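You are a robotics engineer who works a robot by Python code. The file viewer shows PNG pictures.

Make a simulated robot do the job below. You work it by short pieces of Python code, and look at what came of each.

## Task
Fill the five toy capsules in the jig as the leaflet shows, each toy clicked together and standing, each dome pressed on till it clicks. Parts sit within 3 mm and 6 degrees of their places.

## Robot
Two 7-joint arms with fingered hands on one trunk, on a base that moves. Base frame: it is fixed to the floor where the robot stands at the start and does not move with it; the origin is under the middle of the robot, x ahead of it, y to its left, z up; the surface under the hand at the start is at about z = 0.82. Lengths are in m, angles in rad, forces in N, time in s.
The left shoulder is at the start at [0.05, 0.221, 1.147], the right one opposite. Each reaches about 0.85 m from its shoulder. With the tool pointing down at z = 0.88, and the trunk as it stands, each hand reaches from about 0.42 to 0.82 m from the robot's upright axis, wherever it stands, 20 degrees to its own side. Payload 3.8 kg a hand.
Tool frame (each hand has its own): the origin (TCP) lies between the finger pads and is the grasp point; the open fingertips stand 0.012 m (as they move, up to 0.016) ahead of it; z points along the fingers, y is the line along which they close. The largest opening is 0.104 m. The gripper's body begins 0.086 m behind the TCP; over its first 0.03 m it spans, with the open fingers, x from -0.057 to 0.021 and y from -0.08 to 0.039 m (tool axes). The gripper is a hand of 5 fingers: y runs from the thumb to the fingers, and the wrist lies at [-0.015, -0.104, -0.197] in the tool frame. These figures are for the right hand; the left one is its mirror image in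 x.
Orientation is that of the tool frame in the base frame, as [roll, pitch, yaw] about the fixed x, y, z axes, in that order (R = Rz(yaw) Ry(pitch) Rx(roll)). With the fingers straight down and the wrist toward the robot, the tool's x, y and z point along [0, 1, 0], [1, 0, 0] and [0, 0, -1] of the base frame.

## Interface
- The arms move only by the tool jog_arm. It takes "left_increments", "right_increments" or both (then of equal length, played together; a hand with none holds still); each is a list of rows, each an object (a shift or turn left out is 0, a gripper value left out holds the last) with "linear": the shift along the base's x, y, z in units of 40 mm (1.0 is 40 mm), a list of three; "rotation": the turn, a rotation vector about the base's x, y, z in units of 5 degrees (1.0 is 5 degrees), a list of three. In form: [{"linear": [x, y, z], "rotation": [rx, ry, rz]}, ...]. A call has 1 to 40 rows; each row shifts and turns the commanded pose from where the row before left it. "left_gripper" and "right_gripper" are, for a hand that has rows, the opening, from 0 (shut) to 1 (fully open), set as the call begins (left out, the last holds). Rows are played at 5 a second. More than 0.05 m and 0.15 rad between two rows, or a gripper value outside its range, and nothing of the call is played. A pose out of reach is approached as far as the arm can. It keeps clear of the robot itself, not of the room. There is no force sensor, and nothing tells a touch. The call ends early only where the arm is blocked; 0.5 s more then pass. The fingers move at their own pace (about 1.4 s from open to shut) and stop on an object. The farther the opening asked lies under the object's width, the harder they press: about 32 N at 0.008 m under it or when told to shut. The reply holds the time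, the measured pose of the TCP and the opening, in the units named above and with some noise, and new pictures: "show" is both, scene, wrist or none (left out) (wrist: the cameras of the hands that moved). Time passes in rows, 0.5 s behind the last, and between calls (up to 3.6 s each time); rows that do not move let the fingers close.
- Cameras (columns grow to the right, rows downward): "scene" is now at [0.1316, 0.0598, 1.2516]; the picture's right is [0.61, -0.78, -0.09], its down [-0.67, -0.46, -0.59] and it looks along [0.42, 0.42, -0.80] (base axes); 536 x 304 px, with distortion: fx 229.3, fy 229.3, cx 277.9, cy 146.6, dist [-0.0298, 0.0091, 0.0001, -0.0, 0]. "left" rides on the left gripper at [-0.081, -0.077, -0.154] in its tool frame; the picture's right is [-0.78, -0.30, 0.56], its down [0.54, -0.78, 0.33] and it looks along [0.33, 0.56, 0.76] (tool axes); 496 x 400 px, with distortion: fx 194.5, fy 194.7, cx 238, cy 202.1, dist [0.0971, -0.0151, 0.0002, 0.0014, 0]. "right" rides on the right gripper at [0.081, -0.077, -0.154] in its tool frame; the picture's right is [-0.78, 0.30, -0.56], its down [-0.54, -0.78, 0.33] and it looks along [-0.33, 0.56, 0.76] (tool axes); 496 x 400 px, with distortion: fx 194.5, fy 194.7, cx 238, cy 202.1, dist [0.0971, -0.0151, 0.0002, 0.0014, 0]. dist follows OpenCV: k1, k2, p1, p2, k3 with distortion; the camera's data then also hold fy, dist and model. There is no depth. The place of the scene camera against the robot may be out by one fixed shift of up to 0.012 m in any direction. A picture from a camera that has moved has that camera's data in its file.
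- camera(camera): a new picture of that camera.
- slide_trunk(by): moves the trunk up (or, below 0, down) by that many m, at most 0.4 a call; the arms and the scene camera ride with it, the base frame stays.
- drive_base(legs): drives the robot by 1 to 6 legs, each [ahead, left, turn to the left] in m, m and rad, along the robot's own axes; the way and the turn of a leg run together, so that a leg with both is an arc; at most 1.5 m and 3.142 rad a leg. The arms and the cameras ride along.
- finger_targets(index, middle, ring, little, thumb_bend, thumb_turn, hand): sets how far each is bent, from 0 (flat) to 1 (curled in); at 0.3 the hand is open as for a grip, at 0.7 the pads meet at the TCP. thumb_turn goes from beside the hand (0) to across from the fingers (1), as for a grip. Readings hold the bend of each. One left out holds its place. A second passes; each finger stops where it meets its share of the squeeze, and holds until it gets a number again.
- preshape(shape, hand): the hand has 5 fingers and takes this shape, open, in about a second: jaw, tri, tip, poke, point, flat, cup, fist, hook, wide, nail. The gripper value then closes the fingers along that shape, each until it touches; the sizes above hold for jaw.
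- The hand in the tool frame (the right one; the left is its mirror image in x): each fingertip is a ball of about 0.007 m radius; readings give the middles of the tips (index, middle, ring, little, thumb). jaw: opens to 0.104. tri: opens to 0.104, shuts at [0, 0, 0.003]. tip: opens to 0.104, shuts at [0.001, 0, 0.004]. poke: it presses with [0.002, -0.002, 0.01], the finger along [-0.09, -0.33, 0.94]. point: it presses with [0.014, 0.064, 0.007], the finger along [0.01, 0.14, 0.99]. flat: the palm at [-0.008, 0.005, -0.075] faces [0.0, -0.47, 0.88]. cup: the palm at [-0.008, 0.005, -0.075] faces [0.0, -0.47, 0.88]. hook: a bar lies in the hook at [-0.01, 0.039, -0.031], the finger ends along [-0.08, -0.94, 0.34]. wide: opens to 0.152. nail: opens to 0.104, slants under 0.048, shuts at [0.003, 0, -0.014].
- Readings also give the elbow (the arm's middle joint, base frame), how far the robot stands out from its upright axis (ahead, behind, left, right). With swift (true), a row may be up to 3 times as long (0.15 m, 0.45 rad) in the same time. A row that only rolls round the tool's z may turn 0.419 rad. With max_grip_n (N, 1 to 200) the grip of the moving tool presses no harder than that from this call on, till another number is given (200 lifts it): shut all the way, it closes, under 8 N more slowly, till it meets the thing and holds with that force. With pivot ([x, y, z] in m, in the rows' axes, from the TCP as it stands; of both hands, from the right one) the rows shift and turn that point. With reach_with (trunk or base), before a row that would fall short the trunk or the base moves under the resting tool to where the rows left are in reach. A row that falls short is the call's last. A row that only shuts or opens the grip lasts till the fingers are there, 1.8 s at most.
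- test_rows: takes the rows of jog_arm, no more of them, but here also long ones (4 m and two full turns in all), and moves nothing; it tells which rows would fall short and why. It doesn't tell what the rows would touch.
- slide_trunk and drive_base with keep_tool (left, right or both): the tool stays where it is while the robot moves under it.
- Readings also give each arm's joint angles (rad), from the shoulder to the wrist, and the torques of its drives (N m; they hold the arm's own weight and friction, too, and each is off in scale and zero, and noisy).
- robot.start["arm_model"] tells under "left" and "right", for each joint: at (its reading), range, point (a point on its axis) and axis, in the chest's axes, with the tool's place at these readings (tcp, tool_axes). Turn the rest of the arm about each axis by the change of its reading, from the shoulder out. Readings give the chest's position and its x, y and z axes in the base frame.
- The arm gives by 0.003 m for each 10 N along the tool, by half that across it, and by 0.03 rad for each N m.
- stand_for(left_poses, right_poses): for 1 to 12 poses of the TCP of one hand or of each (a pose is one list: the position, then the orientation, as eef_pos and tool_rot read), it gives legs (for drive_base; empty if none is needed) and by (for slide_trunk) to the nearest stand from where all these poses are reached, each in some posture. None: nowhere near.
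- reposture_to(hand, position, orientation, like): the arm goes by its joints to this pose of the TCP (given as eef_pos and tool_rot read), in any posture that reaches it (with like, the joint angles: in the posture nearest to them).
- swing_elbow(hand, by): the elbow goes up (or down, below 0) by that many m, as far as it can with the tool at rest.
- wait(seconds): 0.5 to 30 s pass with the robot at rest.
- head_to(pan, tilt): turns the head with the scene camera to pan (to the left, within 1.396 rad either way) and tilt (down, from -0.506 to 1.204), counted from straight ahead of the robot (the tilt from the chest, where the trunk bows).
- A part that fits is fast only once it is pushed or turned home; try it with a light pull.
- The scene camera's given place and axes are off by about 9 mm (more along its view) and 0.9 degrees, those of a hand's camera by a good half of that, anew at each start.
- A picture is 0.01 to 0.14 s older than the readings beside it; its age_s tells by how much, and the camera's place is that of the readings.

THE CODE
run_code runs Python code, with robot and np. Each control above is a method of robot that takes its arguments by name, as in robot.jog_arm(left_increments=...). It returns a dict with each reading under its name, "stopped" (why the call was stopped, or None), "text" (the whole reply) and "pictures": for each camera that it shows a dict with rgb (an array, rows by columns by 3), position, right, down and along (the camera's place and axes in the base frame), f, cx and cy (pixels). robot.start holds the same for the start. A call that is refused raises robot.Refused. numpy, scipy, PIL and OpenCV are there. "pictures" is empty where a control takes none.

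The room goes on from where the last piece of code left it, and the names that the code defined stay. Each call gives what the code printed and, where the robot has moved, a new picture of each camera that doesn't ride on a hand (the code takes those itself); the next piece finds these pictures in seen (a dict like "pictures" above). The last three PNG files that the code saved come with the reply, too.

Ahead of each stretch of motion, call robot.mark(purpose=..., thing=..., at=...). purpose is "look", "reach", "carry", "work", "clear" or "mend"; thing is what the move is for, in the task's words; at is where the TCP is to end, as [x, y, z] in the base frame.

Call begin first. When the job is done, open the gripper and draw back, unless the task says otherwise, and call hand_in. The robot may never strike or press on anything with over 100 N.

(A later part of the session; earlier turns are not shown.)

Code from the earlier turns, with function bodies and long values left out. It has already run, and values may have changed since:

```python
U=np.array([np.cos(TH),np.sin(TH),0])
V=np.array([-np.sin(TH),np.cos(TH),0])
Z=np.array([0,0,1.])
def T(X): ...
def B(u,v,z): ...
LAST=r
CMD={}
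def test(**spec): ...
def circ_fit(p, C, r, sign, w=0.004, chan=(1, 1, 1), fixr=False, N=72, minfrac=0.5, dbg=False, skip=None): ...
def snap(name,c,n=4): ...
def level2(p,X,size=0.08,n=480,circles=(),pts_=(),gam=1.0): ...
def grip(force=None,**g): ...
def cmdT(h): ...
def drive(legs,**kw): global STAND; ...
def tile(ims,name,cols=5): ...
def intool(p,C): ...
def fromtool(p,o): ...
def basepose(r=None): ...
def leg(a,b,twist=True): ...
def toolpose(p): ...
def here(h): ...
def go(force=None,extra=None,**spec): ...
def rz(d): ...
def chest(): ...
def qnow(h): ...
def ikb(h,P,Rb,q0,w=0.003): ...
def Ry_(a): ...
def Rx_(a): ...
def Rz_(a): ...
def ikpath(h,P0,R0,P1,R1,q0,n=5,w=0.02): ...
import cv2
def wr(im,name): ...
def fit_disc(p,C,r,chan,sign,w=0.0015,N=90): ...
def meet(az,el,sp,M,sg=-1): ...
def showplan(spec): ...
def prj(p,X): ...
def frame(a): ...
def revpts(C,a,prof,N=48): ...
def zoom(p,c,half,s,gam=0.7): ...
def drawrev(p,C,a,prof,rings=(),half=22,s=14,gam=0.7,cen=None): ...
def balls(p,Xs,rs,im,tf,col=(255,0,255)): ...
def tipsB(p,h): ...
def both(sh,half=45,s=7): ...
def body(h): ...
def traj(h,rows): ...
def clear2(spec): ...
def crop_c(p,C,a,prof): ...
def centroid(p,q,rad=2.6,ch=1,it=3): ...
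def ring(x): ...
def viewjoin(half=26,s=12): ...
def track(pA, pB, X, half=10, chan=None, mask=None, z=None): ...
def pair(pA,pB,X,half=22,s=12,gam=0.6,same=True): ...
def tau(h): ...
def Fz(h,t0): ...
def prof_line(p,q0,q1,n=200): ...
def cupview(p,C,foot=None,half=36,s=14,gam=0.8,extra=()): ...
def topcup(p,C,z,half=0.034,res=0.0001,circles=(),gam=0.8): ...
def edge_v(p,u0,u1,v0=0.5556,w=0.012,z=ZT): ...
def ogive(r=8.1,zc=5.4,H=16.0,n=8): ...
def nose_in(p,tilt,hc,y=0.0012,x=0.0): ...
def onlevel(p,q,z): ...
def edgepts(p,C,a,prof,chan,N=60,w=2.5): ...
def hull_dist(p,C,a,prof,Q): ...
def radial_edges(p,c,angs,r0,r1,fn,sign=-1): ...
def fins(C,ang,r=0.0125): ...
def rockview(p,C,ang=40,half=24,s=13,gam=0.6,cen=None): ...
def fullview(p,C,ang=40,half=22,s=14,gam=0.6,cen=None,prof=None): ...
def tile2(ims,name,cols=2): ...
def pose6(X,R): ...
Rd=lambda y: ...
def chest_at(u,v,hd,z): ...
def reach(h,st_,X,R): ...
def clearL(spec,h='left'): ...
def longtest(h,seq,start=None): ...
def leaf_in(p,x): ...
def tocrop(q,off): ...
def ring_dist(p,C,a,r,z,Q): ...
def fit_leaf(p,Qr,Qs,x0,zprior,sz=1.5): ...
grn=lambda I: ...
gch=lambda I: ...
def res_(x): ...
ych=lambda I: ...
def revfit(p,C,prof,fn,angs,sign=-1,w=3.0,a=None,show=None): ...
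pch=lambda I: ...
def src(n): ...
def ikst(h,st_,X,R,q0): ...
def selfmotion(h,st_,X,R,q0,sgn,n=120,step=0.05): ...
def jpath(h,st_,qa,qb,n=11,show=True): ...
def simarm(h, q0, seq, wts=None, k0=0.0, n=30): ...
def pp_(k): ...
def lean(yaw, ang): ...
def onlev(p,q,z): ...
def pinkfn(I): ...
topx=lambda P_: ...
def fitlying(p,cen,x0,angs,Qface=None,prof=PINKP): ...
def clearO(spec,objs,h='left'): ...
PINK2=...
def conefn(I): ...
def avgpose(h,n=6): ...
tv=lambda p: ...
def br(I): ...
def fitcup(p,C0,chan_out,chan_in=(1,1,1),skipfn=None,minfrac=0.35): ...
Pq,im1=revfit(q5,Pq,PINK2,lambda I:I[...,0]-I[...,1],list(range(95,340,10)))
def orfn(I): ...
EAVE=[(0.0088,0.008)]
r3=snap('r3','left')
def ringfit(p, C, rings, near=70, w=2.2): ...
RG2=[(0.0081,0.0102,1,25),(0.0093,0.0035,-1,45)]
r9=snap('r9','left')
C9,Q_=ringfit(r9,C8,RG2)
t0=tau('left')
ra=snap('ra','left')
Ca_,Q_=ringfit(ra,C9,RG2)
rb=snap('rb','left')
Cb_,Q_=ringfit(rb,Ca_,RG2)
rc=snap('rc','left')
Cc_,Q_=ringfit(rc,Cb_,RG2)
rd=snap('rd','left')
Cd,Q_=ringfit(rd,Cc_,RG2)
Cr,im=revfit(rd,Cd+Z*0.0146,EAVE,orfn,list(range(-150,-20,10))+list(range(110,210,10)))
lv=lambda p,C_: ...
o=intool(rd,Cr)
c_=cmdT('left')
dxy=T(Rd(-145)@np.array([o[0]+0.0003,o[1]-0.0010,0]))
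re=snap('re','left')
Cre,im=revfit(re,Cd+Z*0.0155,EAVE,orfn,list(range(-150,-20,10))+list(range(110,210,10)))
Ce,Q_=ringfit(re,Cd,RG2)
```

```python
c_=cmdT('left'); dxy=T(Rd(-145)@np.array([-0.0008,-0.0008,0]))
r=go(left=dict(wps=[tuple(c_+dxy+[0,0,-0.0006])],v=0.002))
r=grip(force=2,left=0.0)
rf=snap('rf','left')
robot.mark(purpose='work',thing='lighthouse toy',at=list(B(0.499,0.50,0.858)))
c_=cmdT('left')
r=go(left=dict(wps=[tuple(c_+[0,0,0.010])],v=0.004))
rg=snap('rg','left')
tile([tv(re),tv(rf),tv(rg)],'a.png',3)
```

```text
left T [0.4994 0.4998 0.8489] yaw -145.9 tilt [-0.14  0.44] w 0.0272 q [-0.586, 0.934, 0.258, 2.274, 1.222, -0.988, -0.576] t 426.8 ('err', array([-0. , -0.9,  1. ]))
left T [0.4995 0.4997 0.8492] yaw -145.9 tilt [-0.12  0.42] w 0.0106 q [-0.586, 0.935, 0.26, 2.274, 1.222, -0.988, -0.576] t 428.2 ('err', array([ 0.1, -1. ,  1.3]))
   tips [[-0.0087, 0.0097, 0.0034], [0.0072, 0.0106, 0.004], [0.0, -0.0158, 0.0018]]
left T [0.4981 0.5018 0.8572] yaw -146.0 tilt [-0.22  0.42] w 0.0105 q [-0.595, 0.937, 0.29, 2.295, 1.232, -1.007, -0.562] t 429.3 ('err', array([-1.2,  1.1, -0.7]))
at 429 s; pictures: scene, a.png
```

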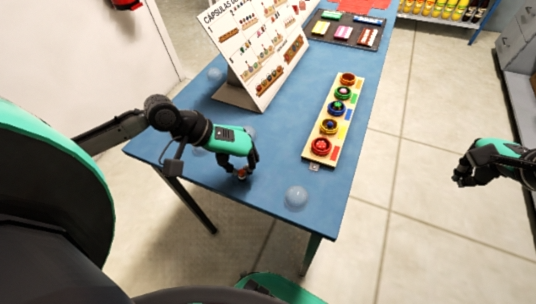

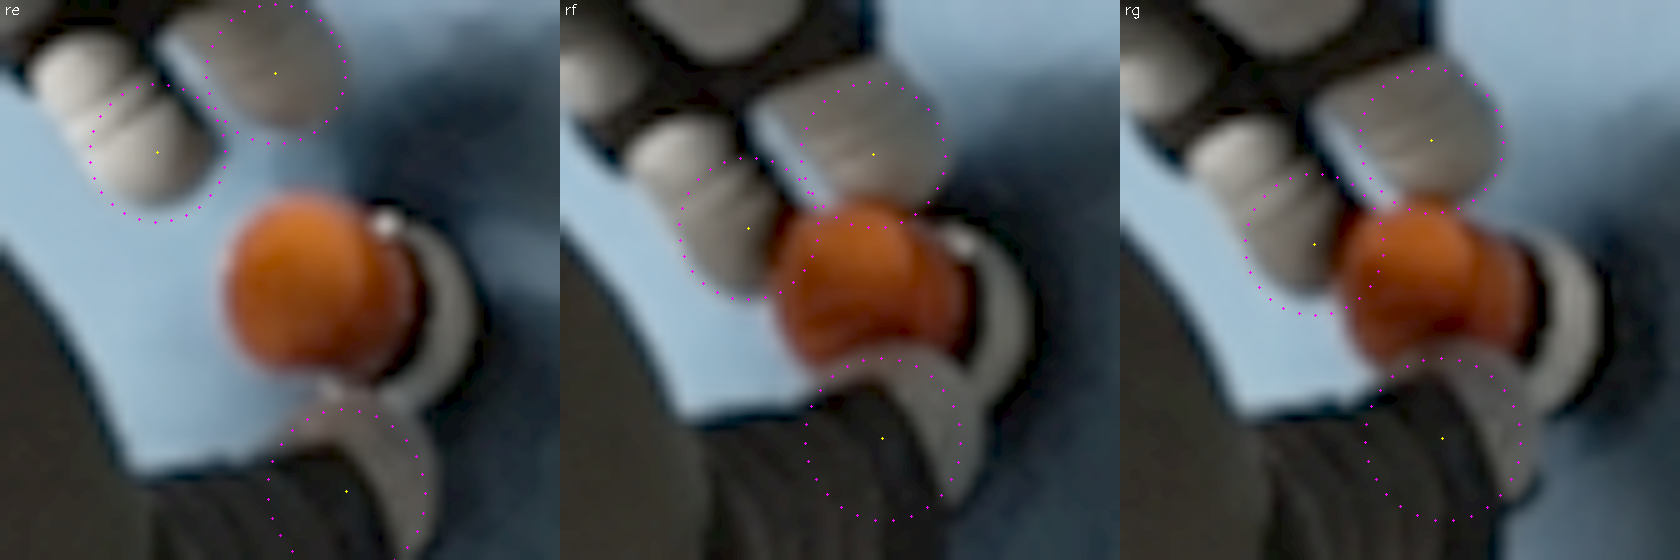

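```python
for N_ in [(0.273,0.84,-110),(0.273,0.842,-115),(0.25,0.84,-115),(0.30,0.85,-118)]:
  for zc in (1.223,1.19):
    print(N_,zc)
    for nm,X,ys in [('h4',(0.351,0.052,0.90),(-75,-90,-105,-120)),('h4',(0.351,0.052,0.85),(-75,-90,-105,-120)),('d5',(0.80,0.179,0.835),(-30,-45,-60,-90)),('d4',(0.354,0.502,0.835),(-90,-120,-150,-170)),('h0',(0.349,0.351,0.89),(-90,-120,-150)),('d1',(0.556,0.384,0.835),(-90,-120,-150))]:
        print('  ',nm,[reach('left',N_+(zc,),X,Rd(y)) for y in ys])
```

```text
(0.273, 0.84, -110) 1.223
   h4 [(0.0, 0.6, 0.65), (0.0, 0.66, 0.72), (0.0, 0.62, 0.68), (0.1, 0.44, 0.5)]
   h4 [(0.1, 0.38, 0.43), (0.0, 0.48, 0.54), (0.1, 0.42, 0.48), (4.1, 0.16, 0.21)]
   d5 [(0.0, 0.87, 0.93), (0.0, 0.93, 0.99), (0.0, 0.93, 0.98), (0.0, 0.69, 0.75)]
   d4 [(6.0, 0.0, 2.49), (9.3, 0.0, 2.49), (0.1, 0.05, 2.44), (0.0, 0.15, 2.34)]
   h0 [(0.0, 0.26, 2.23), (0.0, 0.29, 2.2), (0.0, 0.43, 2.06)]
   d1 [(0.0, 0.26, 2.23), (0.0, 0.39, 2.1), (0.0, 0.59, 1.91)]
(0.273, 0.84, -110) 1.19
   h4 [(0.0, 0.76, 0.82), (0.0, 0.81, 0.87), (0.0, 0.78, 0.84), (0.0, 0.66, 0.71)]
   h4 [(0.0, 0.66, 0.71), (0.0, 0.71, 0.77), (0.0, 0.68, 0.73), (0.0, 0.52, 0.58)]
   d5 [(0.0, 0.88, 1.05), (0.0, 1.04, 1.11), (0.0, 1.05, 1.1), (0.0, 0.84, 0.89)]
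   d4 [(34.4, 0.0, 2.49), (38.7, 0.0, 2.49), (11.7, 0.0, 2.49), (0.1, 0.05, 2.44)]
   h0 [(0.1, 0.19, 2.3), (0.0, 0.22, 2.28), (0.0, 0.36, 2.13)]
   d1 [(0.0, 0.17, 2.32), (0.0, 0.31, 2.18), (0.0, 0.51, 1.99)]
(0.273, 0.842, -115) 1.223
   h4 [(0.0, 0.79, 0.84), (0.0, 0.83, 0.89), (0.0, 0.8, 0.85), (0.0, 0.68, 0.73)]
   h4 [(0.0, 0.65, 0.7), (0.0, 0.7, 0.76), (0.0, 0.66, 0.72), (0.0, 0.5, 0.56)]
   d5 [(0.0, 0.94, 1.0), (0.0, 0.99, 1.05), (0.0, 0.98, 1.04), (0.0, 0.75, 0.81)]
   d4 [(17.0, 0.0, 2.49), (19.8, 0.0, 2.49), (0.1, 0.02, 2.48), (0.1, 0.11, 2.38)]
   h0 [(0.0, 0.21, 2.29), (0.0, 0.23, 2.26), (0.0, 0.38, 2.12)]
   d1 [(0.0, 0.23, 2.26), (0.0, 0.37, 2.13), (0.0, 0.56, 1.93)]
(0.273, 0.842, -115) 1.19
   h4 [(0.0, 0.8, 0.97), (0.0, 0.9, 1.01), (0.0, 0.92, 0.98), (0.0, 0.82, 0.88)]
   h4 [(0.0, 0.83, 0.88), (0.0, 0.87, 0.93), (0.0, 0.84, 0.89), (0.0, 0.72, 0.78)]
   d5 [(0.0, 0.94, 1.11), (0.0, 1.02, 1.16), (0.0, 1.0, 1.14), (0.0, 0.88, 0.93)]
   d4 [(46.4, 0.0, 2.49), (50.1, 0.0, 2.49), (21.9, 0.0, 2.49), (0.1, 0.01, 2.48)]
   h0 [(0.1, 0.13, 2.36), (0.0, 0.16, 2.33), (0.0, 0.3, 2.19)]
   d1 [(0.1, 0.14, 2.35), (0.0, 0.29, 2.21), (0.0, 0.48, 2.01)]
(0.25, 0.84, -115) 1.223
   h4 [(0.0, 0.85, 0.9), (0.0, 0.88, 0.94), (0.0, 0.84, 0.89), (0.0, 0.71, 0.77)]
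   h4 [(0.0, 0.72, 0.78), (0.0, 0.76, 0.81), (0.0, 0.71, 0.77), (0.0, 0.55, 0.61)]
   d5 [(0.0, 0.86, 0.92), (0.0, 0.91, 0.97), (0.0, 0.89, 0.95), (0.0, 0.6, 0.65)]
   d4 [(25.8, 0.0, 2.49), (23.6, 0.0, 2.49), (0.1, 0.01, 2.48), (0.1, 0.11, 2.39)]
   h0 [(0.0, 0.18, 2.32), (0.0, 0.22, 2.28), (0.0, 0.37, 2.13)]
   d1 [(0.0, 0.26, 2.24), (0.0, 0.41, 2.09), (0.0, 0.6, 1.89)]
(0.25, 0.84, -115) 1.19
   h4 [(0.0, 0.81, 1.02), (0.0, 0.91, 1.05), (0.0, 0.96, 1.01), (0.0, 0.85, 0.9)]
   h4 [(0.0, 0.88, 0.94), (0.0, 0.92, 0.97), (0.0, 0.87, 0.93), (0.0, 0.75, 0.81)]
   d5 [(0.0, 0.98, 1.04), (0.0, 1.03, 1.08), (0.0, 1.0, 1.06), (0.0, 0.75, 0.81)]
   d4 [(56.7, 0.0, 2.49), (53.6, 0.0, 2.49), (22.3, 0.0, 2.49), (0.1, 0.01, 2.48)]
   h0 [(0.1, 0.1, 2.39), (0.1, 0.14, 2.35), (0.0, 0.3, 2.2)]
   d1 [(0.0, 0.17, 2.32), (0.0, 0.33, 2.17), (0.0, 0.53, 1.97)]
(0.3, 0.85, -118) 1.223
   h4 [(0.0, 0.76, 0.81), (0.0, 0.81, 0.87), (0.0, 0.79, 0.84), (0.0, 0.67, 0.73)]
   h4 [(0.0, 0.61, 0.66), (0.0, 0.68, 0.74), (0.0, 0.65, 0.7), (0.0, 0.5, 0.55)]
   d5 [(0.0, 0.97, 1.08), (0.0, 1.02, 1.13), (0.0, 1.01, 1.13), (0.0, 0.88, 0.93)]
   d4 [(9.3, 0.0, 2.49), (16.5, 0.0, 2.49), (0.1, 0.02, 2.48), (0.1, 0.11, 2.39)]
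   h0 [(0.0, 0.23, 2.27), (0.0, 0.24, 2.25), (0.0, 0.38, 2.12)]
   d1 [(0.0, 0.2, 2.29), (0.0, 0.33, 2.16), (0.0, 0.51, 1.98)]
(0.3, 0.85, -118) 1.19
   h4 [(0.0, 0.78, 0.94), (0.0, 0.9, 0.99), (0.0, 0.91, 0.97), (0.0, 0.82, 0.87)]
   h4 [(0.0, 0.8, 0.85), (0.0, 0.85, 0.91), (0.0, 0.83, 0.88), (0.0, 0.72, 0.77)]
   d5 [(0.0, 0.95, 1.18), (0.0, 0.87, 1.23), (0.0, 0.93, 1.22), (0.0, 0.97, 1.04)]
   d4 [(37.7, 0.0, 2.49), (46.7, 0.0, 2.49), (21.9, 0.0, 2.49), (0.1, 0.01, 2.48)]
   h0 [(0.1, 0.15, 2.34), (0.1, 0.17, 2.33), (0.0, 0.3, 2.19)]
   d1 [(0.1, 0.11, 2.38), (0.0, 0.25, 2.25), (0.0, 0.44, 2.06)]
at 429 s; pictures: none, as the robot has not moved
```

```python
robot.mark(purpose='carry',thing='lighthouse toy',at=list(B(0.351,0.052,0.867)))
c_=cmdT('left')
r=go(left=dict(wps=[(c_[0]+0.002,c_[1]-0.01,0.885),(0.515,0.45,0.898)],yaw=-132,v=0.014,blend=0.03))
lg=leg(basepose(),(0.273,0.842,-112)); print(lg)
r=drive([lg])
rh=snap('rh','left')
tile([tv(rg),tv(rh)],'a.png',2)
```

```text
left T [0.5152 0.4506 0.8984] yaw -132.9 tilt [-0.01  0.  ] w 0.0121 q [-0.433, 0.983, 0.29, 2.274, 1.159, -1.063, -0.258] t 431.3 ('err', array([0.2, 0.6, 0.4]))
[-0.006273048422961194, -0.0015087904657150701, -0.2947687622336491]
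base T [0.2691 0.8428 0.    ] heading -112.1 [0.517, 0.382, 0.547, 0.536]
left T [0.3933 0.4018 0.8984] yaw -149.6 tilt [0.09 0.1 ] w 0.0123 q [-0.428, 0.986, 0.286, 2.272, 1.157, -1.063, -0.257] t 432.6 
right T [-0.0581  0.4654  0.9197] yaw -99.3 tilt [-0.12 -0.21] w 0.0 q [1.052, 1.073, -1.248, 2.117, -2.409, 1.101, -2.229] t 432.6
at 433 s; pictures: scene, a.png
```

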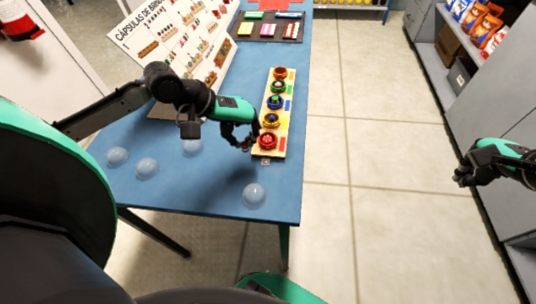

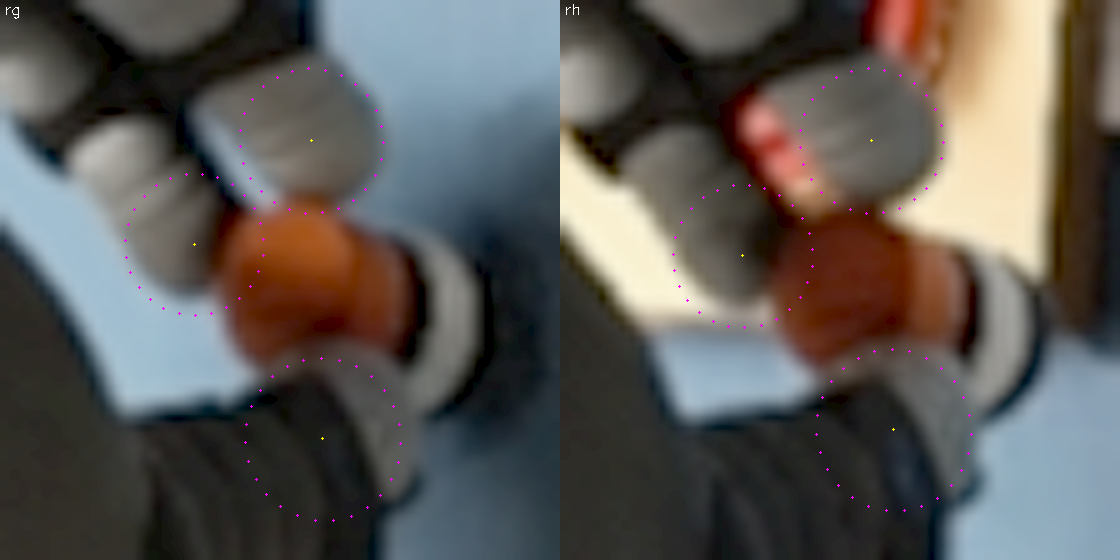

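```python
CMD['left']=(here('left')[0],Rd(-149))
spec=dict(left=dict(wps=[(0.40,0.13,0.899),(0.355,0.054,0.897)],yaw=-100,v=0.024,blend=0.08))
test(**spec); clearL(spec)
r=go(**spec)
s1=snap('s1','left')
im,tf=zoom(s1,prj(s1,B(0.351,0.075,0.857))[0],70,8,0.7); wr(im,'a.png')
```

```text
18 rows: ['every row is in reach']
leaflet clearance mm [183, 180, 173, 165, 158, 154, 151, 150, 150, 150, 151, 151, 152, 155, 162, 171, 181, 187, 189]
left T [0.3541 0.0539 0.8976] yaw -100.6 tilt [0.16 0.19] w 0.0123 q [1.04, 0.445, -0.44, 0.78, 0.499, -1.025, 0.185] t 436.6 ('err', array([-0.9, -0.1,  0.6]))
at 437 s; pictures: scene, a.png
```

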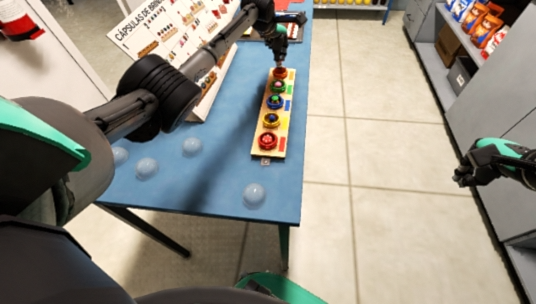

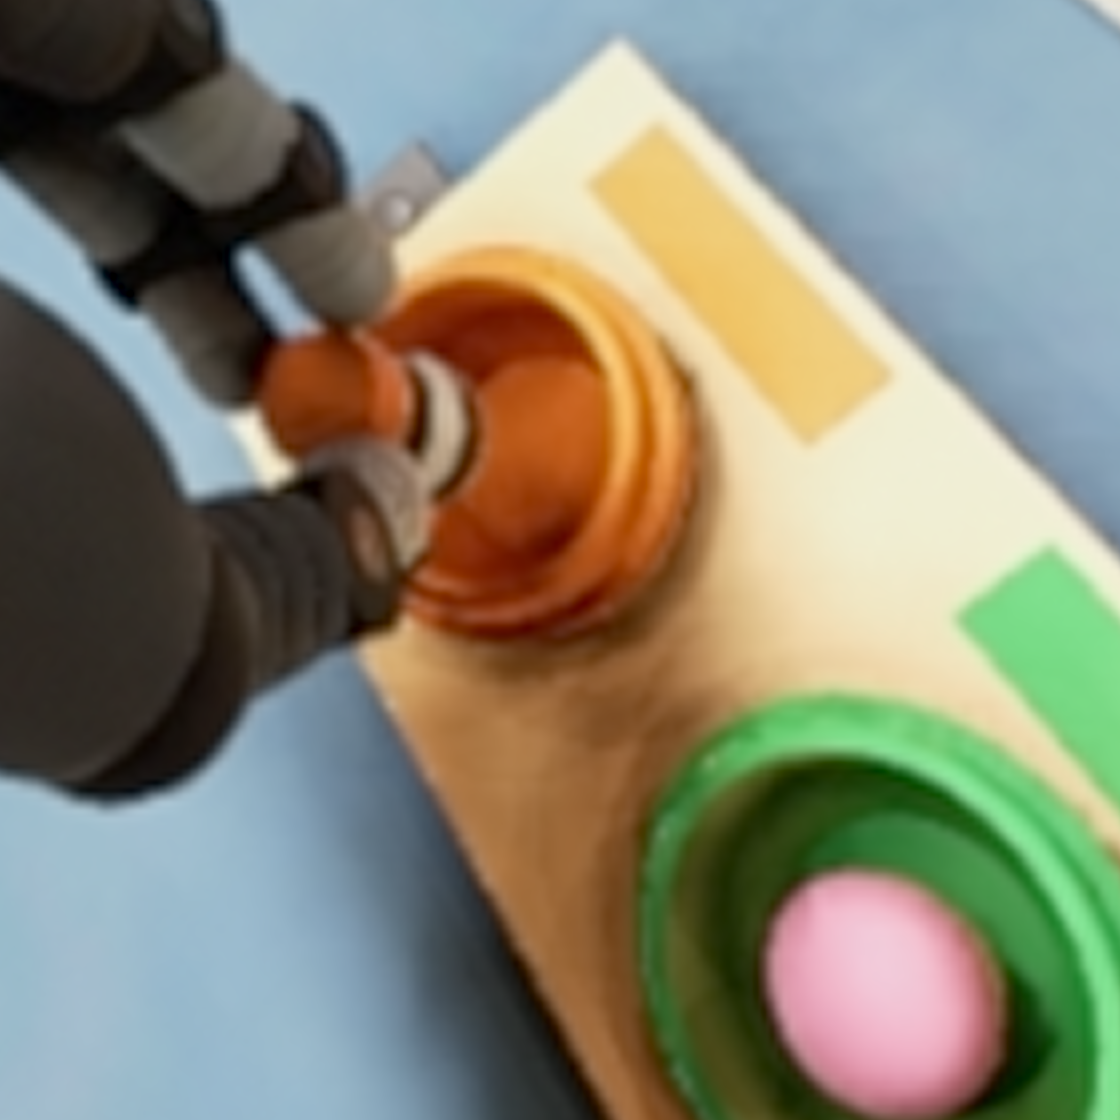

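```python
a,b=fitcup(s1,B(0.351,0.053,0.85),(0,0.5,1))
Co_=np.r_[(a[0][:2]+b[0][:2])/2,0.857]
Ft,Q_=ringfit(s1,fromtool(s1,np.array([-0.0005,-0.0005,0.0287])),RG2); ot=intool(s1,Ft); print('foot tool',ot,'cup - foot',T(Co_-Ft)*1000)
a3,b3=fitcup(s1,B(0.35,0.127,0.85),(1,-0.5,0.3)); Cg3=np.r_[(a3[0][:2]+b3[0][:2])/2,0.857]
Pq,im1=revfit(s1,np.r_[Cg3[:2],0.8475],PINK2,lambda I:I[...,0]-I[...,1],list(range(0,360,10)))
print('ice - cup',T(Pq-Cg3)[:2]*1000)
tile([cv2.resize(cupview(s1,Co_,extra=[(Ft,0.009)]),(600,600)),cv2.resize(topcup(s1,Cg3,0.8535,circles=(0.0211,0.0101)),(600,600)),cv2.resize(im1,(600,600))],'a.png',3)
```

```text
lip [0.3517 0.0536 0.857 ] [0.0212 0.0002 0.5694] tool [-0.0024  0.0009  0.0406]
Traceback (most recent call last):
  File "code287", line 3, in <module>
    Co_=np.r_[(a[0][:2]+b[0][:2])/2,0.857]
               ~^^^
TypeError: 'NoneType' object is not subscriptable
at 437 s; pictures: none, as the robot has not moved
```

```python
a,b=fitcup(s1,b[0],(0,0,1),minfrac=0.25)
Co_=np.r_[(a[0][:2]+b[0][:2])/2,0.857]
Ft,Q_=ringfit(s1,fromtool(s1,np.array([-0.0005,-0.0005,0.0287])),RG2); ot=intool(s1,Ft); print('foot tool',ot,'cup - foot',T(Co_-Ft)*1000)
a3,b3=fitcup(s1,B(0.35,0.127,0.85),(1,-0.5,0.3)); Cg3=np.r_[(a3[0][:2]+b3[0][:2])/2,0.857]
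Pq,im1=revfit(s1,np.r_[Cg3[:2],0.8475],PINK2,lambda I:I[...,0]-I[...,1],list(range(0,360,10)))
print('ice - cup',T(Pq-Cg3)[:2]*1000)
tile([cv2.resize(cupview(s1,Co_,extra=[(Ft,0.009)]),(600,600)),cv2.resize(topcup(s1,Cg3,0.8535,circles=(0.0211,0.0101)),(600,600)),cv2.resize(im1,(600,600))],'a.png',3)
```

```text
shoulder [0.3511 0.0537 0.85  ] [0.0274 0.0003 0.4444] tool [-0.003   0.0009  0.0476]
lip [0.3517 0.0536 0.857 ] [0.0212 0.0002 0.5694] tool [-0.0024  0.0009  0.0406]
s1 [0.3546 0.0546 0.8689] [0.22, -0.3] 0.34
foot tool [ 0.0003 -0.0006  0.0287] cup - foot [ -3.1623  -0.938  -11.8903]
shoulder [0.349  0.1269 0.85  ] [0.0274 0.0003 0.7639] tool [-0.0186 -0.0706  0.0478]
lip [0.3484 0.1269 0.857 ] [0.021  0.0002 0.6528] tool [-0.0192 -0.0706  0.0408]
revfit [0.3499 0.1283 0.8475] tool [-0.018  -0.0721  0.0503] rms 0.23 dil [0.72]
ice - cup [1.19  1.373]
at 437 s; pictures: a.png
```

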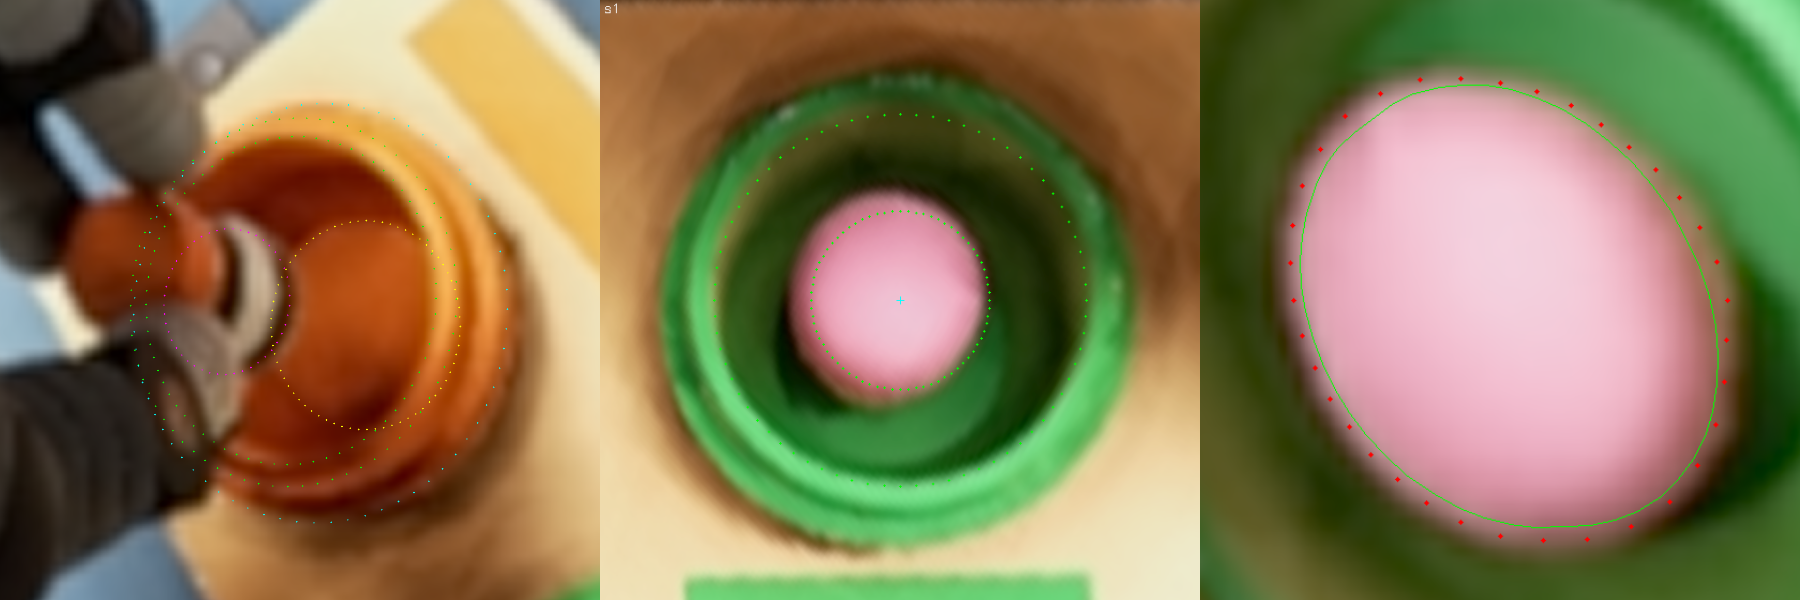

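```python
c_=cmdT('left'); d=np.array([-0.0030,-0.0006,0]); t0=tau('left')
r=go(left=dict(wps=[tuple(c_+d+[0,0,-0.008]),(c_[0]+d[0],c_[1]+d[1],0.8675)],v=0.006,blend=0.01))
s2=snap('s2','left'); print(Fz('left',t0)); t0=tau('left')
a,b=fitcup(s2,Co_,(0,0,1),minfrac=0.22)
Co2_=np.r_[np.mean([x[0][:2] for x in (a,b) if x],0),0.857]
Ft,Q_=ringfit(s2,fromtool(s2,ot),RG2); print('foot tool',intool(s2,Ft),'cup - foot',T(Co2_-Ft)*1000)
tile([cv2.resize(cupview(s2,Co2_,extra=[(Ft,0.009)]),(900,900))],'a.png',1)
```

```text
left T [0.3526 0.0535 0.8683] yaw -100.6 tilt [0.25 0.15] w 0.0123 q [1.035, 0.414, -0.445, 0.691, 0.49, -0.942, 0.169] t 438.7 ('err', array([0.6, 0.1, 0.8]))
-0.5
shoulder [0.3529 0.0536 0.85  ] [0.028  0.0003 0.5417] tool [ 0.0002 -0.0001  0.0183]
lip [0.3536 0.0527 0.857 ] [0.0224 0.0003 0.4861] tool [0.0011 0.0006 0.0113]
s2 [0.3532 0.0544 0.8396] [0.3, -0.44] 0.51
foot tool [ 0.0003 -0.0009  0.0287] cup - foot [ 0.0586 -1.2592 17.3554]
at 439 s; pictures: scene, a.png
```

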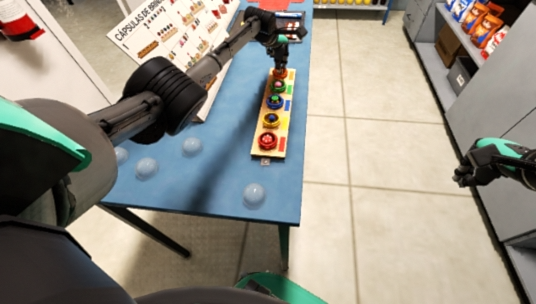

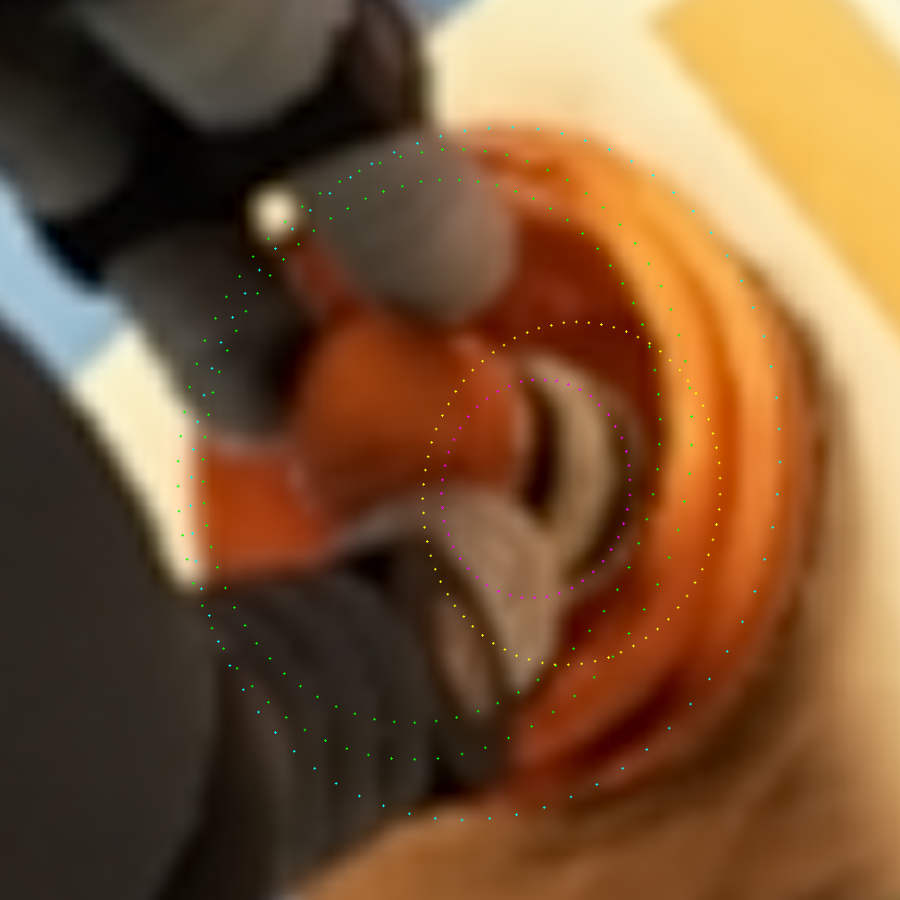

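```python
def fitcup2(p,C0,chan_out,minfrac=0.22):
    a=circ_fit(p,np.r_[C0[:2],0.850],0.0275,1,w=0.003,chan=chan_out,minfrac=minfrac,fixr=True)
    b=circ_fit(p,np.r_[(a[0] if a else C0)[:2],0.857],0.0212,1,w=0.002,minfrac=minfrac,fixr=True)
    for nm,x in (('shoulder',a),('lip',b)):
        if x: print(nm,T(x[0]).round(4),np.round(x[2:],4),'tool',intool(p,x[0]).round(4))
    return np.r_[np.mean([x[0][:2] for x in (a,b) if x],0),0.857]
Co2_=fitcup2(s2,Co2_,(0,0,1)); d=T(Co2_-fromtool(s2,np.array([0.0,-0.0005,0.0287]))); d[2]=0; print(d)
c_=cmdT('left')
r=go(left=dict(wps=[tuple(c_+d),tuple(c_+d+[0,0,-0.0035])],v=0.0015,blend=0.001))
s3=snap('s3','left'); print(Fz('left',t0),LAST['left_fingertips'])
Co3_=fitcup2(s3,Co2_,(0,0,1)); Ft,Q_=ringfit(s3,fromtool(s3,ot),RG2); print('foot tool',intool(s3,Ft),'cup - foot',T(Co3_-Ft)*1000)
tile([cv2.resize(cupview(s3,Co3_,extra=[(Ft,0.009)]),(560,560)),tv(s2),tv(s3)],'a.png',3)
```

```text
shoulder [0.3524 0.0537 0.85  ] [0.0004 0.4861] tool [-0.0004 -0.0001  0.0183]
lip [0.3528 0.0538 0.857 ] [0.0002 0.3472] tool [ 0.0001 -0.0003  0.0113]
[-0.0002 -0.0003  0.    ]
left T [0.35   0.0537 0.8645] yaw -100.6 tilt [0.26 0.07] w 0.0124 q [1.035, 0.407, -0.445, 0.679, 0.487, -0.93, 0.168] t 440.3 ('err', array([-1.8,  0.6,  0.5]))
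0.3 [[-0.009, 0.0112, 0.0036], [0.009, 0.0085, 0.0043], [0.0249, -0.0057, -0.0589], [0.0356, -0.0084, -0.0645], [-0.0008, -0.0158, 0.002]]
shoulder [0.3498 0.0549 0.85  ] [0.0003 0.4444] tool [-0.0004 -0.0011  0.0145]
lip [0.3508 0.055  0.857 ] [0.0004 0.3889] tool [ 0.0006 -0.0014  0.0075]
s3 [0.3504 0.0543 0.8358] [0.28, -0.3] 0.53
foot tool [ 0.0002 -0.0006  0.0287] cup - foot [-0.0831  0.6388 21.2144]
at 440 s; pictures: scene, a.png
```

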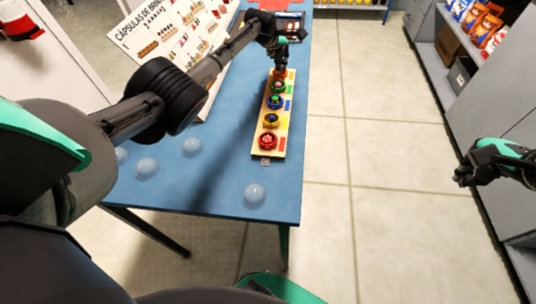

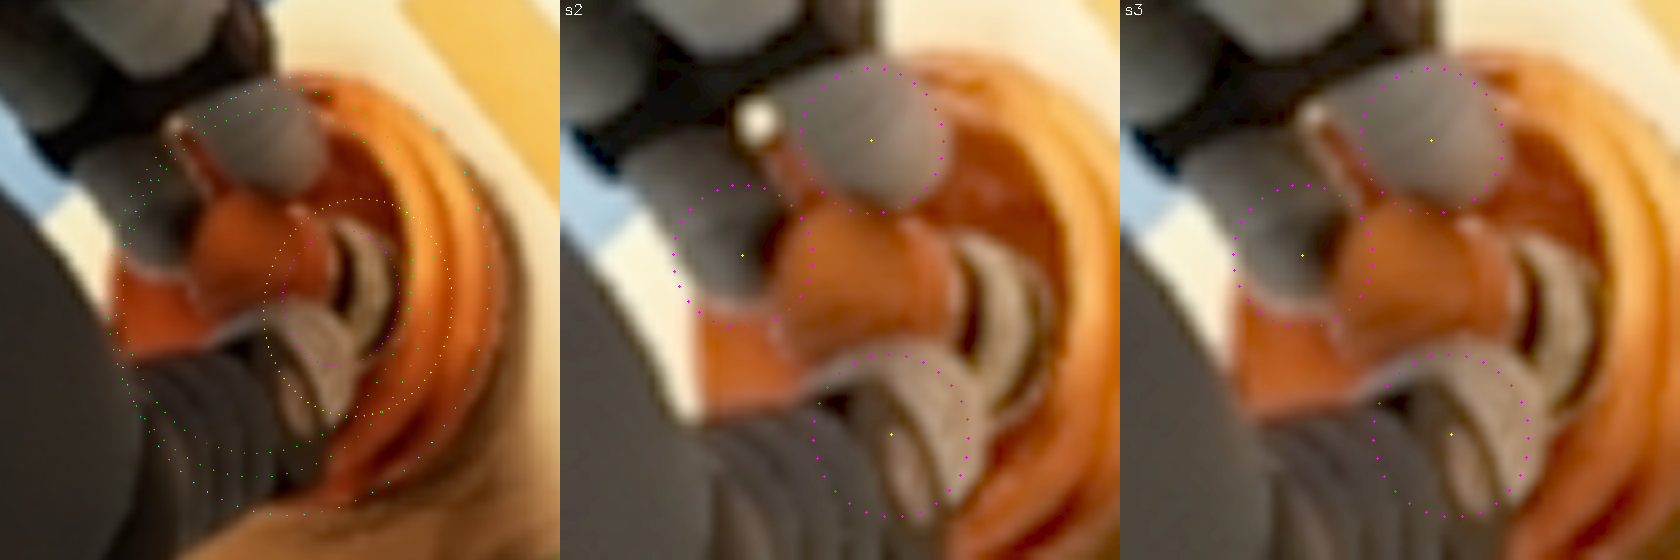

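```python
robot.mark(purpose='clear',thing='lighthouse toy',at=list(B(0.36,0.056,0.90)))
r=grip(left=0.17)
s4=snap('s4','left')
c_=cmdT('left')
r=go(left=dict(wps=[tuple(c_+[0,0,0.012]),tuple(c_+[0.009,0.002,0.037])],v=0.010,grip=0.32,blend=0.01))
s5=snap('s5','left')
Co5_=fitcup2(s5,Co3_,(0,0,1))
Ft,Q_=ringfit(s5,np.r_[Co5_[:2],0.8325],RG2)
Cr,im=revfit(s5,Ft+Z*0.0155,EAVE,br,list(range(-150,-60,10))+list(range(60,210,10)))
print('foot - cup',T(Ft-Co5_)[:2]*1000,'roof - cup',T(Cr-Co5_)[:2]*1000)
tile([tv(s4),cv2.resize(cupview(s5,Co5_,extra=[(Ft,0.009)]),(560,560)),im],'a.png',3)
```

```text
left T [0.3499 0.0537 0.8648] yaw -100.6 tilt [0.24 0.09] w 0.0174 q [1.037, 0.407, -0.445, 0.677, 0.489, -0.932, 0.168] t 441.4 ('err', array([-1.9,  0.7,  0.8]))
   tips [[-0.0086, 0.012, 0.0038], [0.0094, 0.0108, 0.0042], [-0.0006, -0.0173, 0.0018]]
left T [0.3605 0.054  0.9018] yaw -100.6 tilt [0.24 0.21] w 0.0363 q [1.028, 0.459, -0.426, 0.806, 0.499, -1.04, 0.18] t 443.3 ('err', array([-0.3, -1.1,  0.8]))
shoulder [0.3499 0.0552 0.85  ] [0.0003 0.3333] tool [-0.0108  0.001   0.0517]
lip [0.3516 0.0527 0.857 ] [0.0002 0.6667] tool [-0.0087  0.0031  0.0447]
s5 [0.3488 0.0516 0.8325] [-0.66, 0.12] 1.21
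revfit [0.3464 0.0524 0.848 ] tool [-0.0137  0.0044  0.0537] rms 1.48 dil [1.5]
foot - cup [-1.9365 -2.2795] roof - cup [-4.333  -1.5304]
at 443 s; pictures: scene, a.png
```

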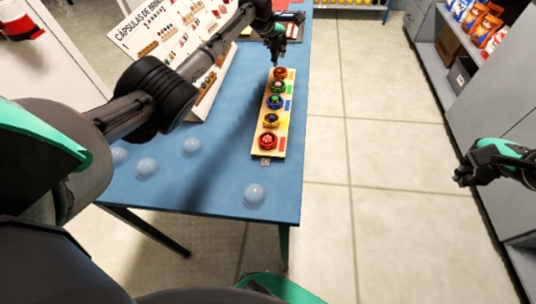

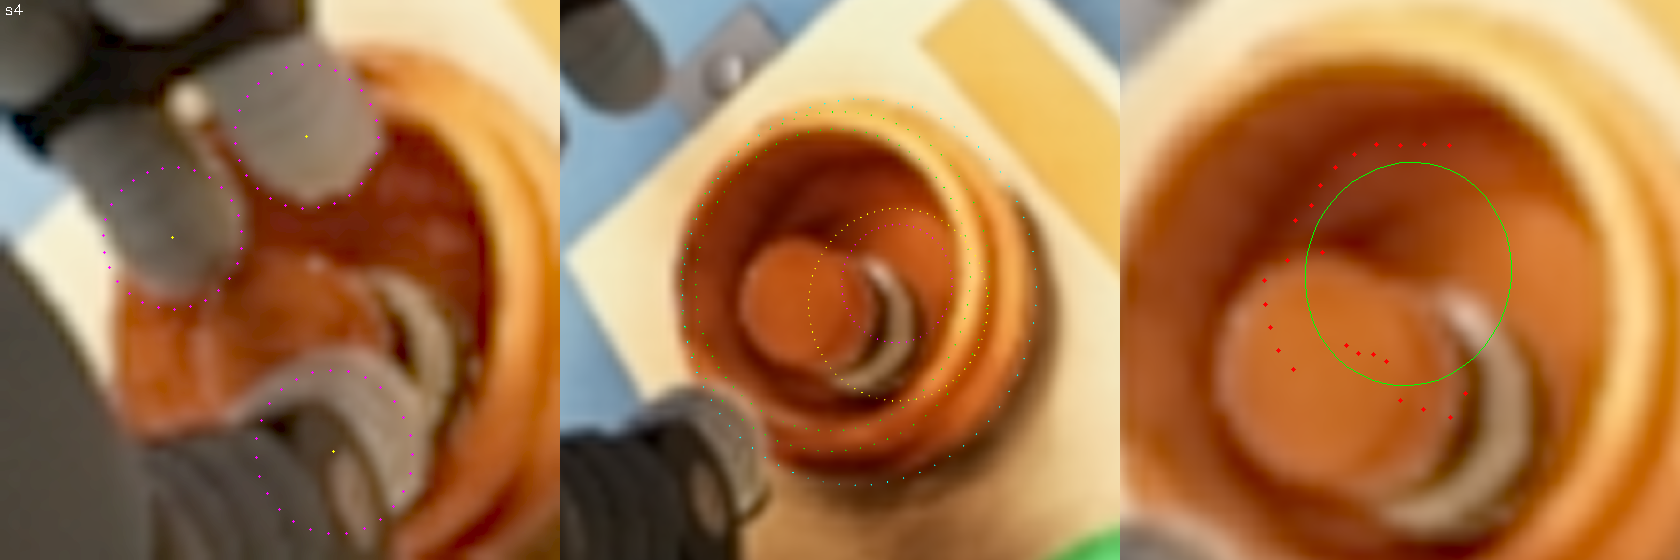

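```python
a,b=fitcup(s5,B(0.3516,0.0527,0.85),(0,0,1),minfrac=0.25)
Co5_=np.r_[(a[0][:2]+b[0][:2])/2,0.857]
Ft=np.r_[Co5_[:2],0.8325]+0.005*U
for i in range(2): Ft,Q_=ringfit(s5,Ft,[(0.0081,0.0102,1,70),(0.0093,0.0035,-1,60)])
Cr,im=revfit(s5,Ft+Z*0.0155,EAVE,br,list(range(-150,-60,10))+list(range(90,210,10)),w=2)
print('foot - cup',T(Ft-Co5_)[:2]*1000,'roof - cup',T(Cr-Co5_)[:2]*1000)
tile([level2(s5,Ft+Z*0.014,size=0.07,n=900,gam=0.8,circles=[(Ft+Z*0.0146,0.0076),(Ft,0.009),(Ft+Z*0.0235,0.009,(0,255,0)),(Co5_,0.0212,(0,255,255)),(Co5_-Z*0.0245,0.0145,(255,255,0))],pts_=list(np.concatenate(Q_)[::3])),cv2.resize(im,(900,900))],'a.png',2)
```

```text
shoulder [0.3516 0.0525 0.85  ] [0.0274 0.0002 0.6528] tool [-0.0086  0.0033  0.0517]
lip [0.3516 0.0527 0.857 ] [0.0212 0.0002 0.6667] tool [-0.0086  0.0031  0.0447]
s5 [0.3569 0.0541 0.8325] [0.35, -0.31] 0.37
s5 [0.3569 0.0541 0.8325] [0.36, -0.37] 0.37
revfit [0.3569 0.0534 0.848 ] tool [-0.0036  0.0014  0.0537] rms 0.11 dil [-0.11]
foot - cup [5.2863 1.5005] roof - cup [5.3244 0.8661]
at 443 s; pictures: a.png
```

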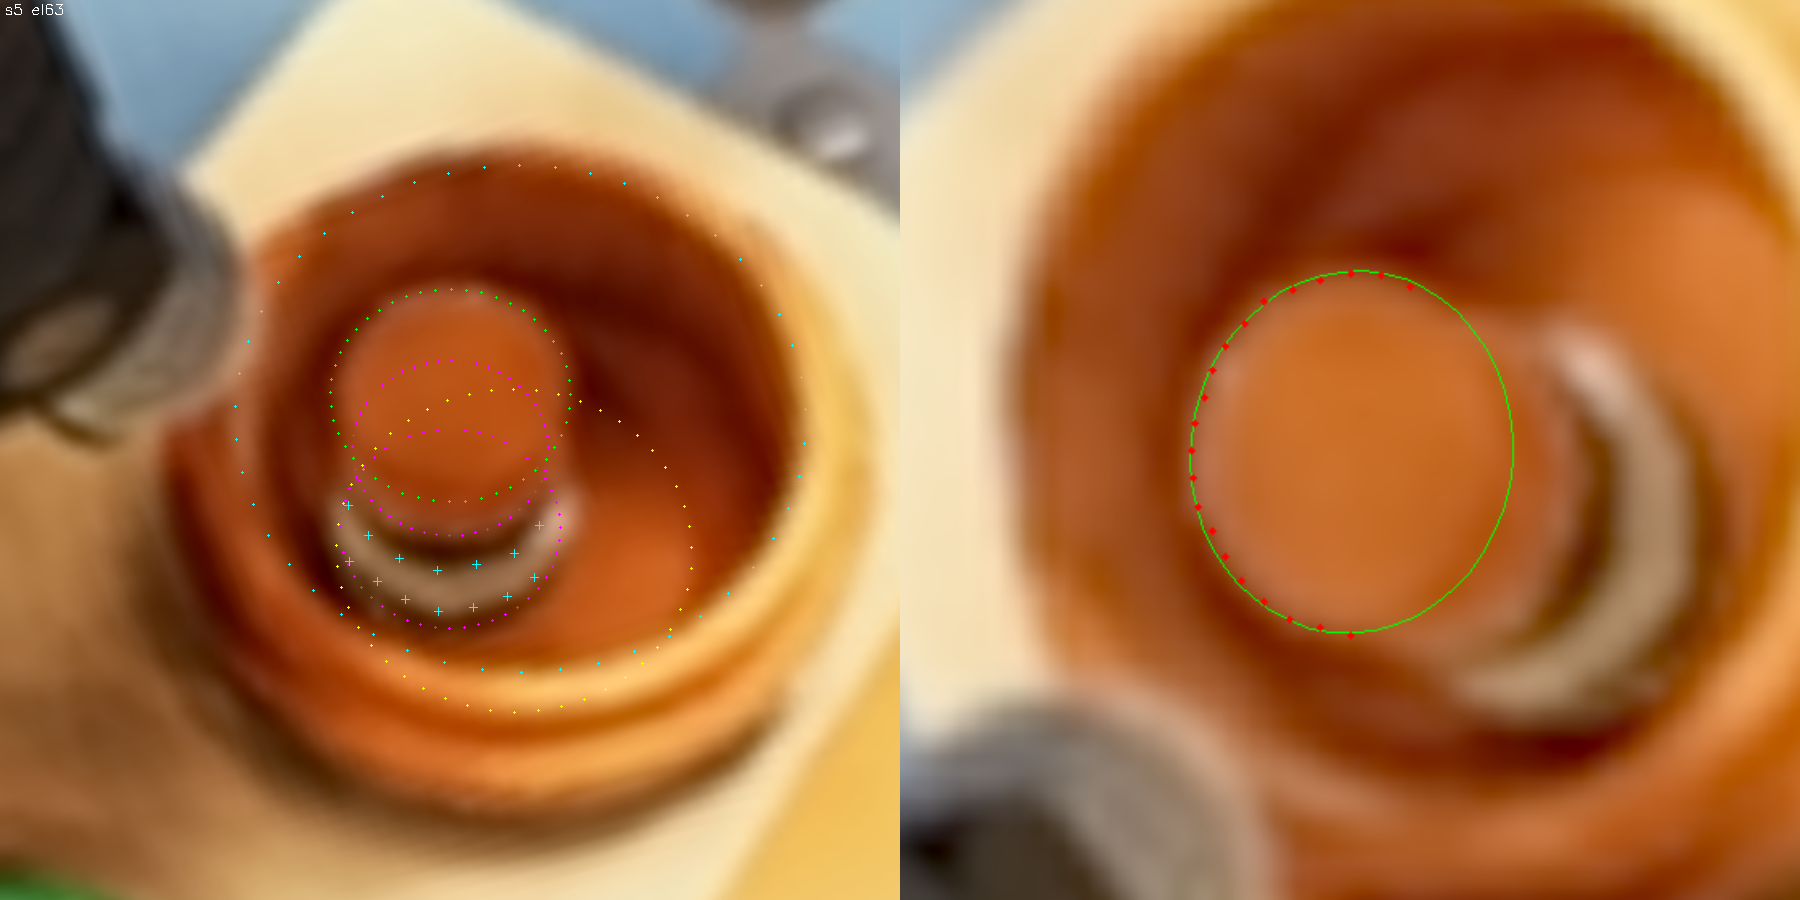

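```python
robot.mark(purpose='mend',thing='lighthouse toy',at=list(B(0.3516,0.0527,0.868)))
o=intool(s5,Cr); c_=cmdT('left'); dxy=T(Cr-toolpose(s5)[0]-Rd(-100)@np.array([-0.0008,0.0008,0])); dxy[2]=0; print(dxy)
r=go(left=dict(wps=[tuple(c_+dxy+[0,0,-0.010]),(c_[0]+dxy[0],c_[1]+dxy[1],0.873)],v=0.005,grip=0.02,blend=0.006),force=25)
s6=snap('s6','left'); t0=tau('left')
RG3=[(0.0081,0.0102,1,50),(0.0093,0.0035,-1,50)]
C6=fitcup2(s6,Co5_,(0,0,1)); F6,Q_=ringfit(s6,C6-Z*0.0245+T(Ft-Co5_)[0]*U+T(Ft-Co5_)[1]*V,RG3); print(intool(s6,F6),T(F6-C6)*1000)
tile([cv2.resize(cupview(s6,C6,extra=[(F6,0.009)]),(560,560)),tv(s6),tv(ra)],'a.png',3)
```

```text
[-0.0026  0.0001  0.    ]
left T [0.3559 0.0558 0.8732] yaw -100.5 tilt [0.14 0.14] w 0.0025 q [1.018, 0.429, -0.431, 0.733, 0.49, -0.965, 0.169] t 445.4 ('err', array([-2.2,  0.6,  0.2]))
shoulder [0.3489 0.0546 0.85  ] [0.0003 0.5   ] tool [-0.0067  0.0025  0.0232]
lip [0.3494 0.054  0.857 ] [0.0002 0.5139] tool [-0.0061  0.003   0.0162]
s6 [0.3547 0.0552 0.8325] [0.37, -0.37] 0.39
[-0.0011  0.0009  0.0407] [  5.5574   0.9489 -24.5   ]
at 445 s; pictures: scene, a.png
```

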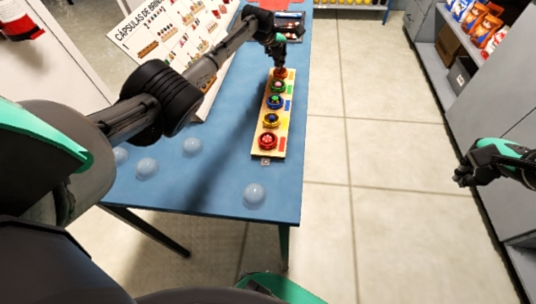

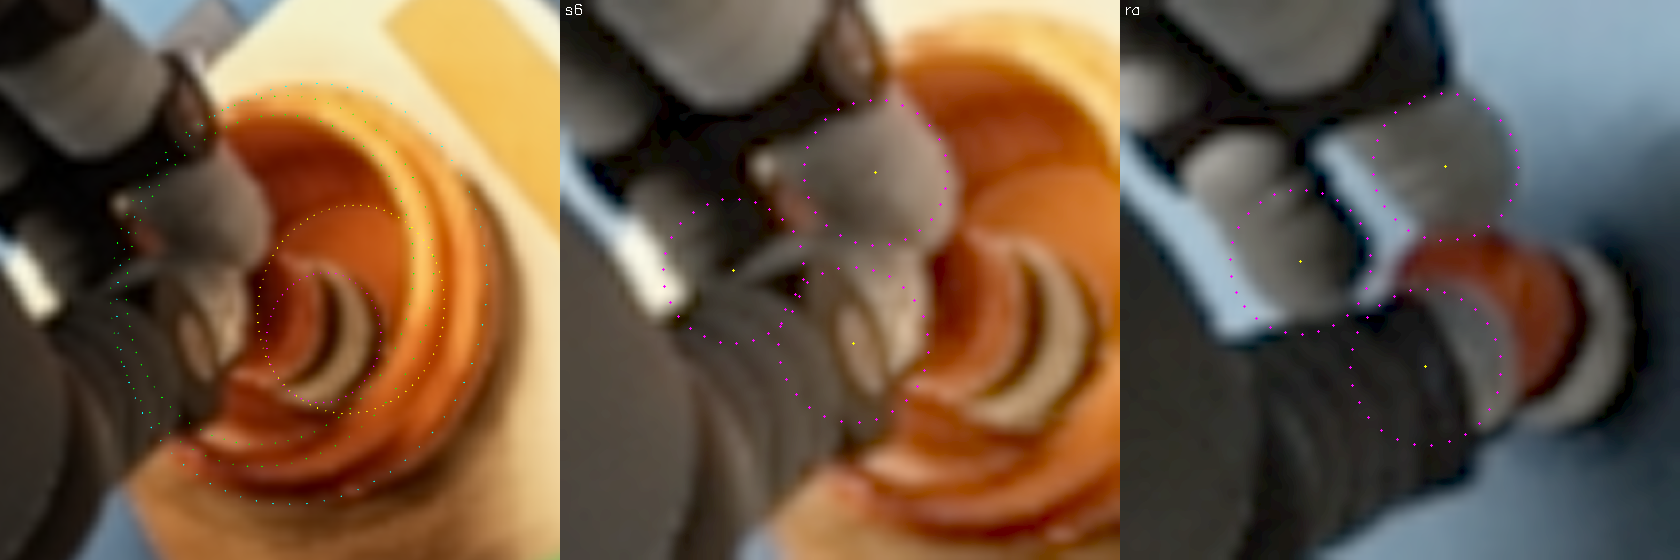

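```python
print(LAST['left_fingertips'])
r=grip(left=0.055)
```

```text
[[-0.0078, 0.0085, 0.0044], [0.0099, 0.0071, 0.0032], [0.0252, -0.0068, -0.0552], [0.0356, -0.0083, -0.0626], [-0.0003, -0.0065, 0.0021]]
left T [0.356  0.0557 0.8735] yaw -100.5 tilt [0.14 0.13] w 0.0065 q [1.018, 0.431, -0.431, 0.733, 0.49, -0.965, 0.169] t 445.9 ('err', array([-2.1,  0.6,  0.5]))
   tips [[-0.0093, 0.0092, 0.0044], [0.009, 0.0099, 0.0037], [-0.0005, -0.01, 0.0029]]
at 446 s; pictures: scene
```

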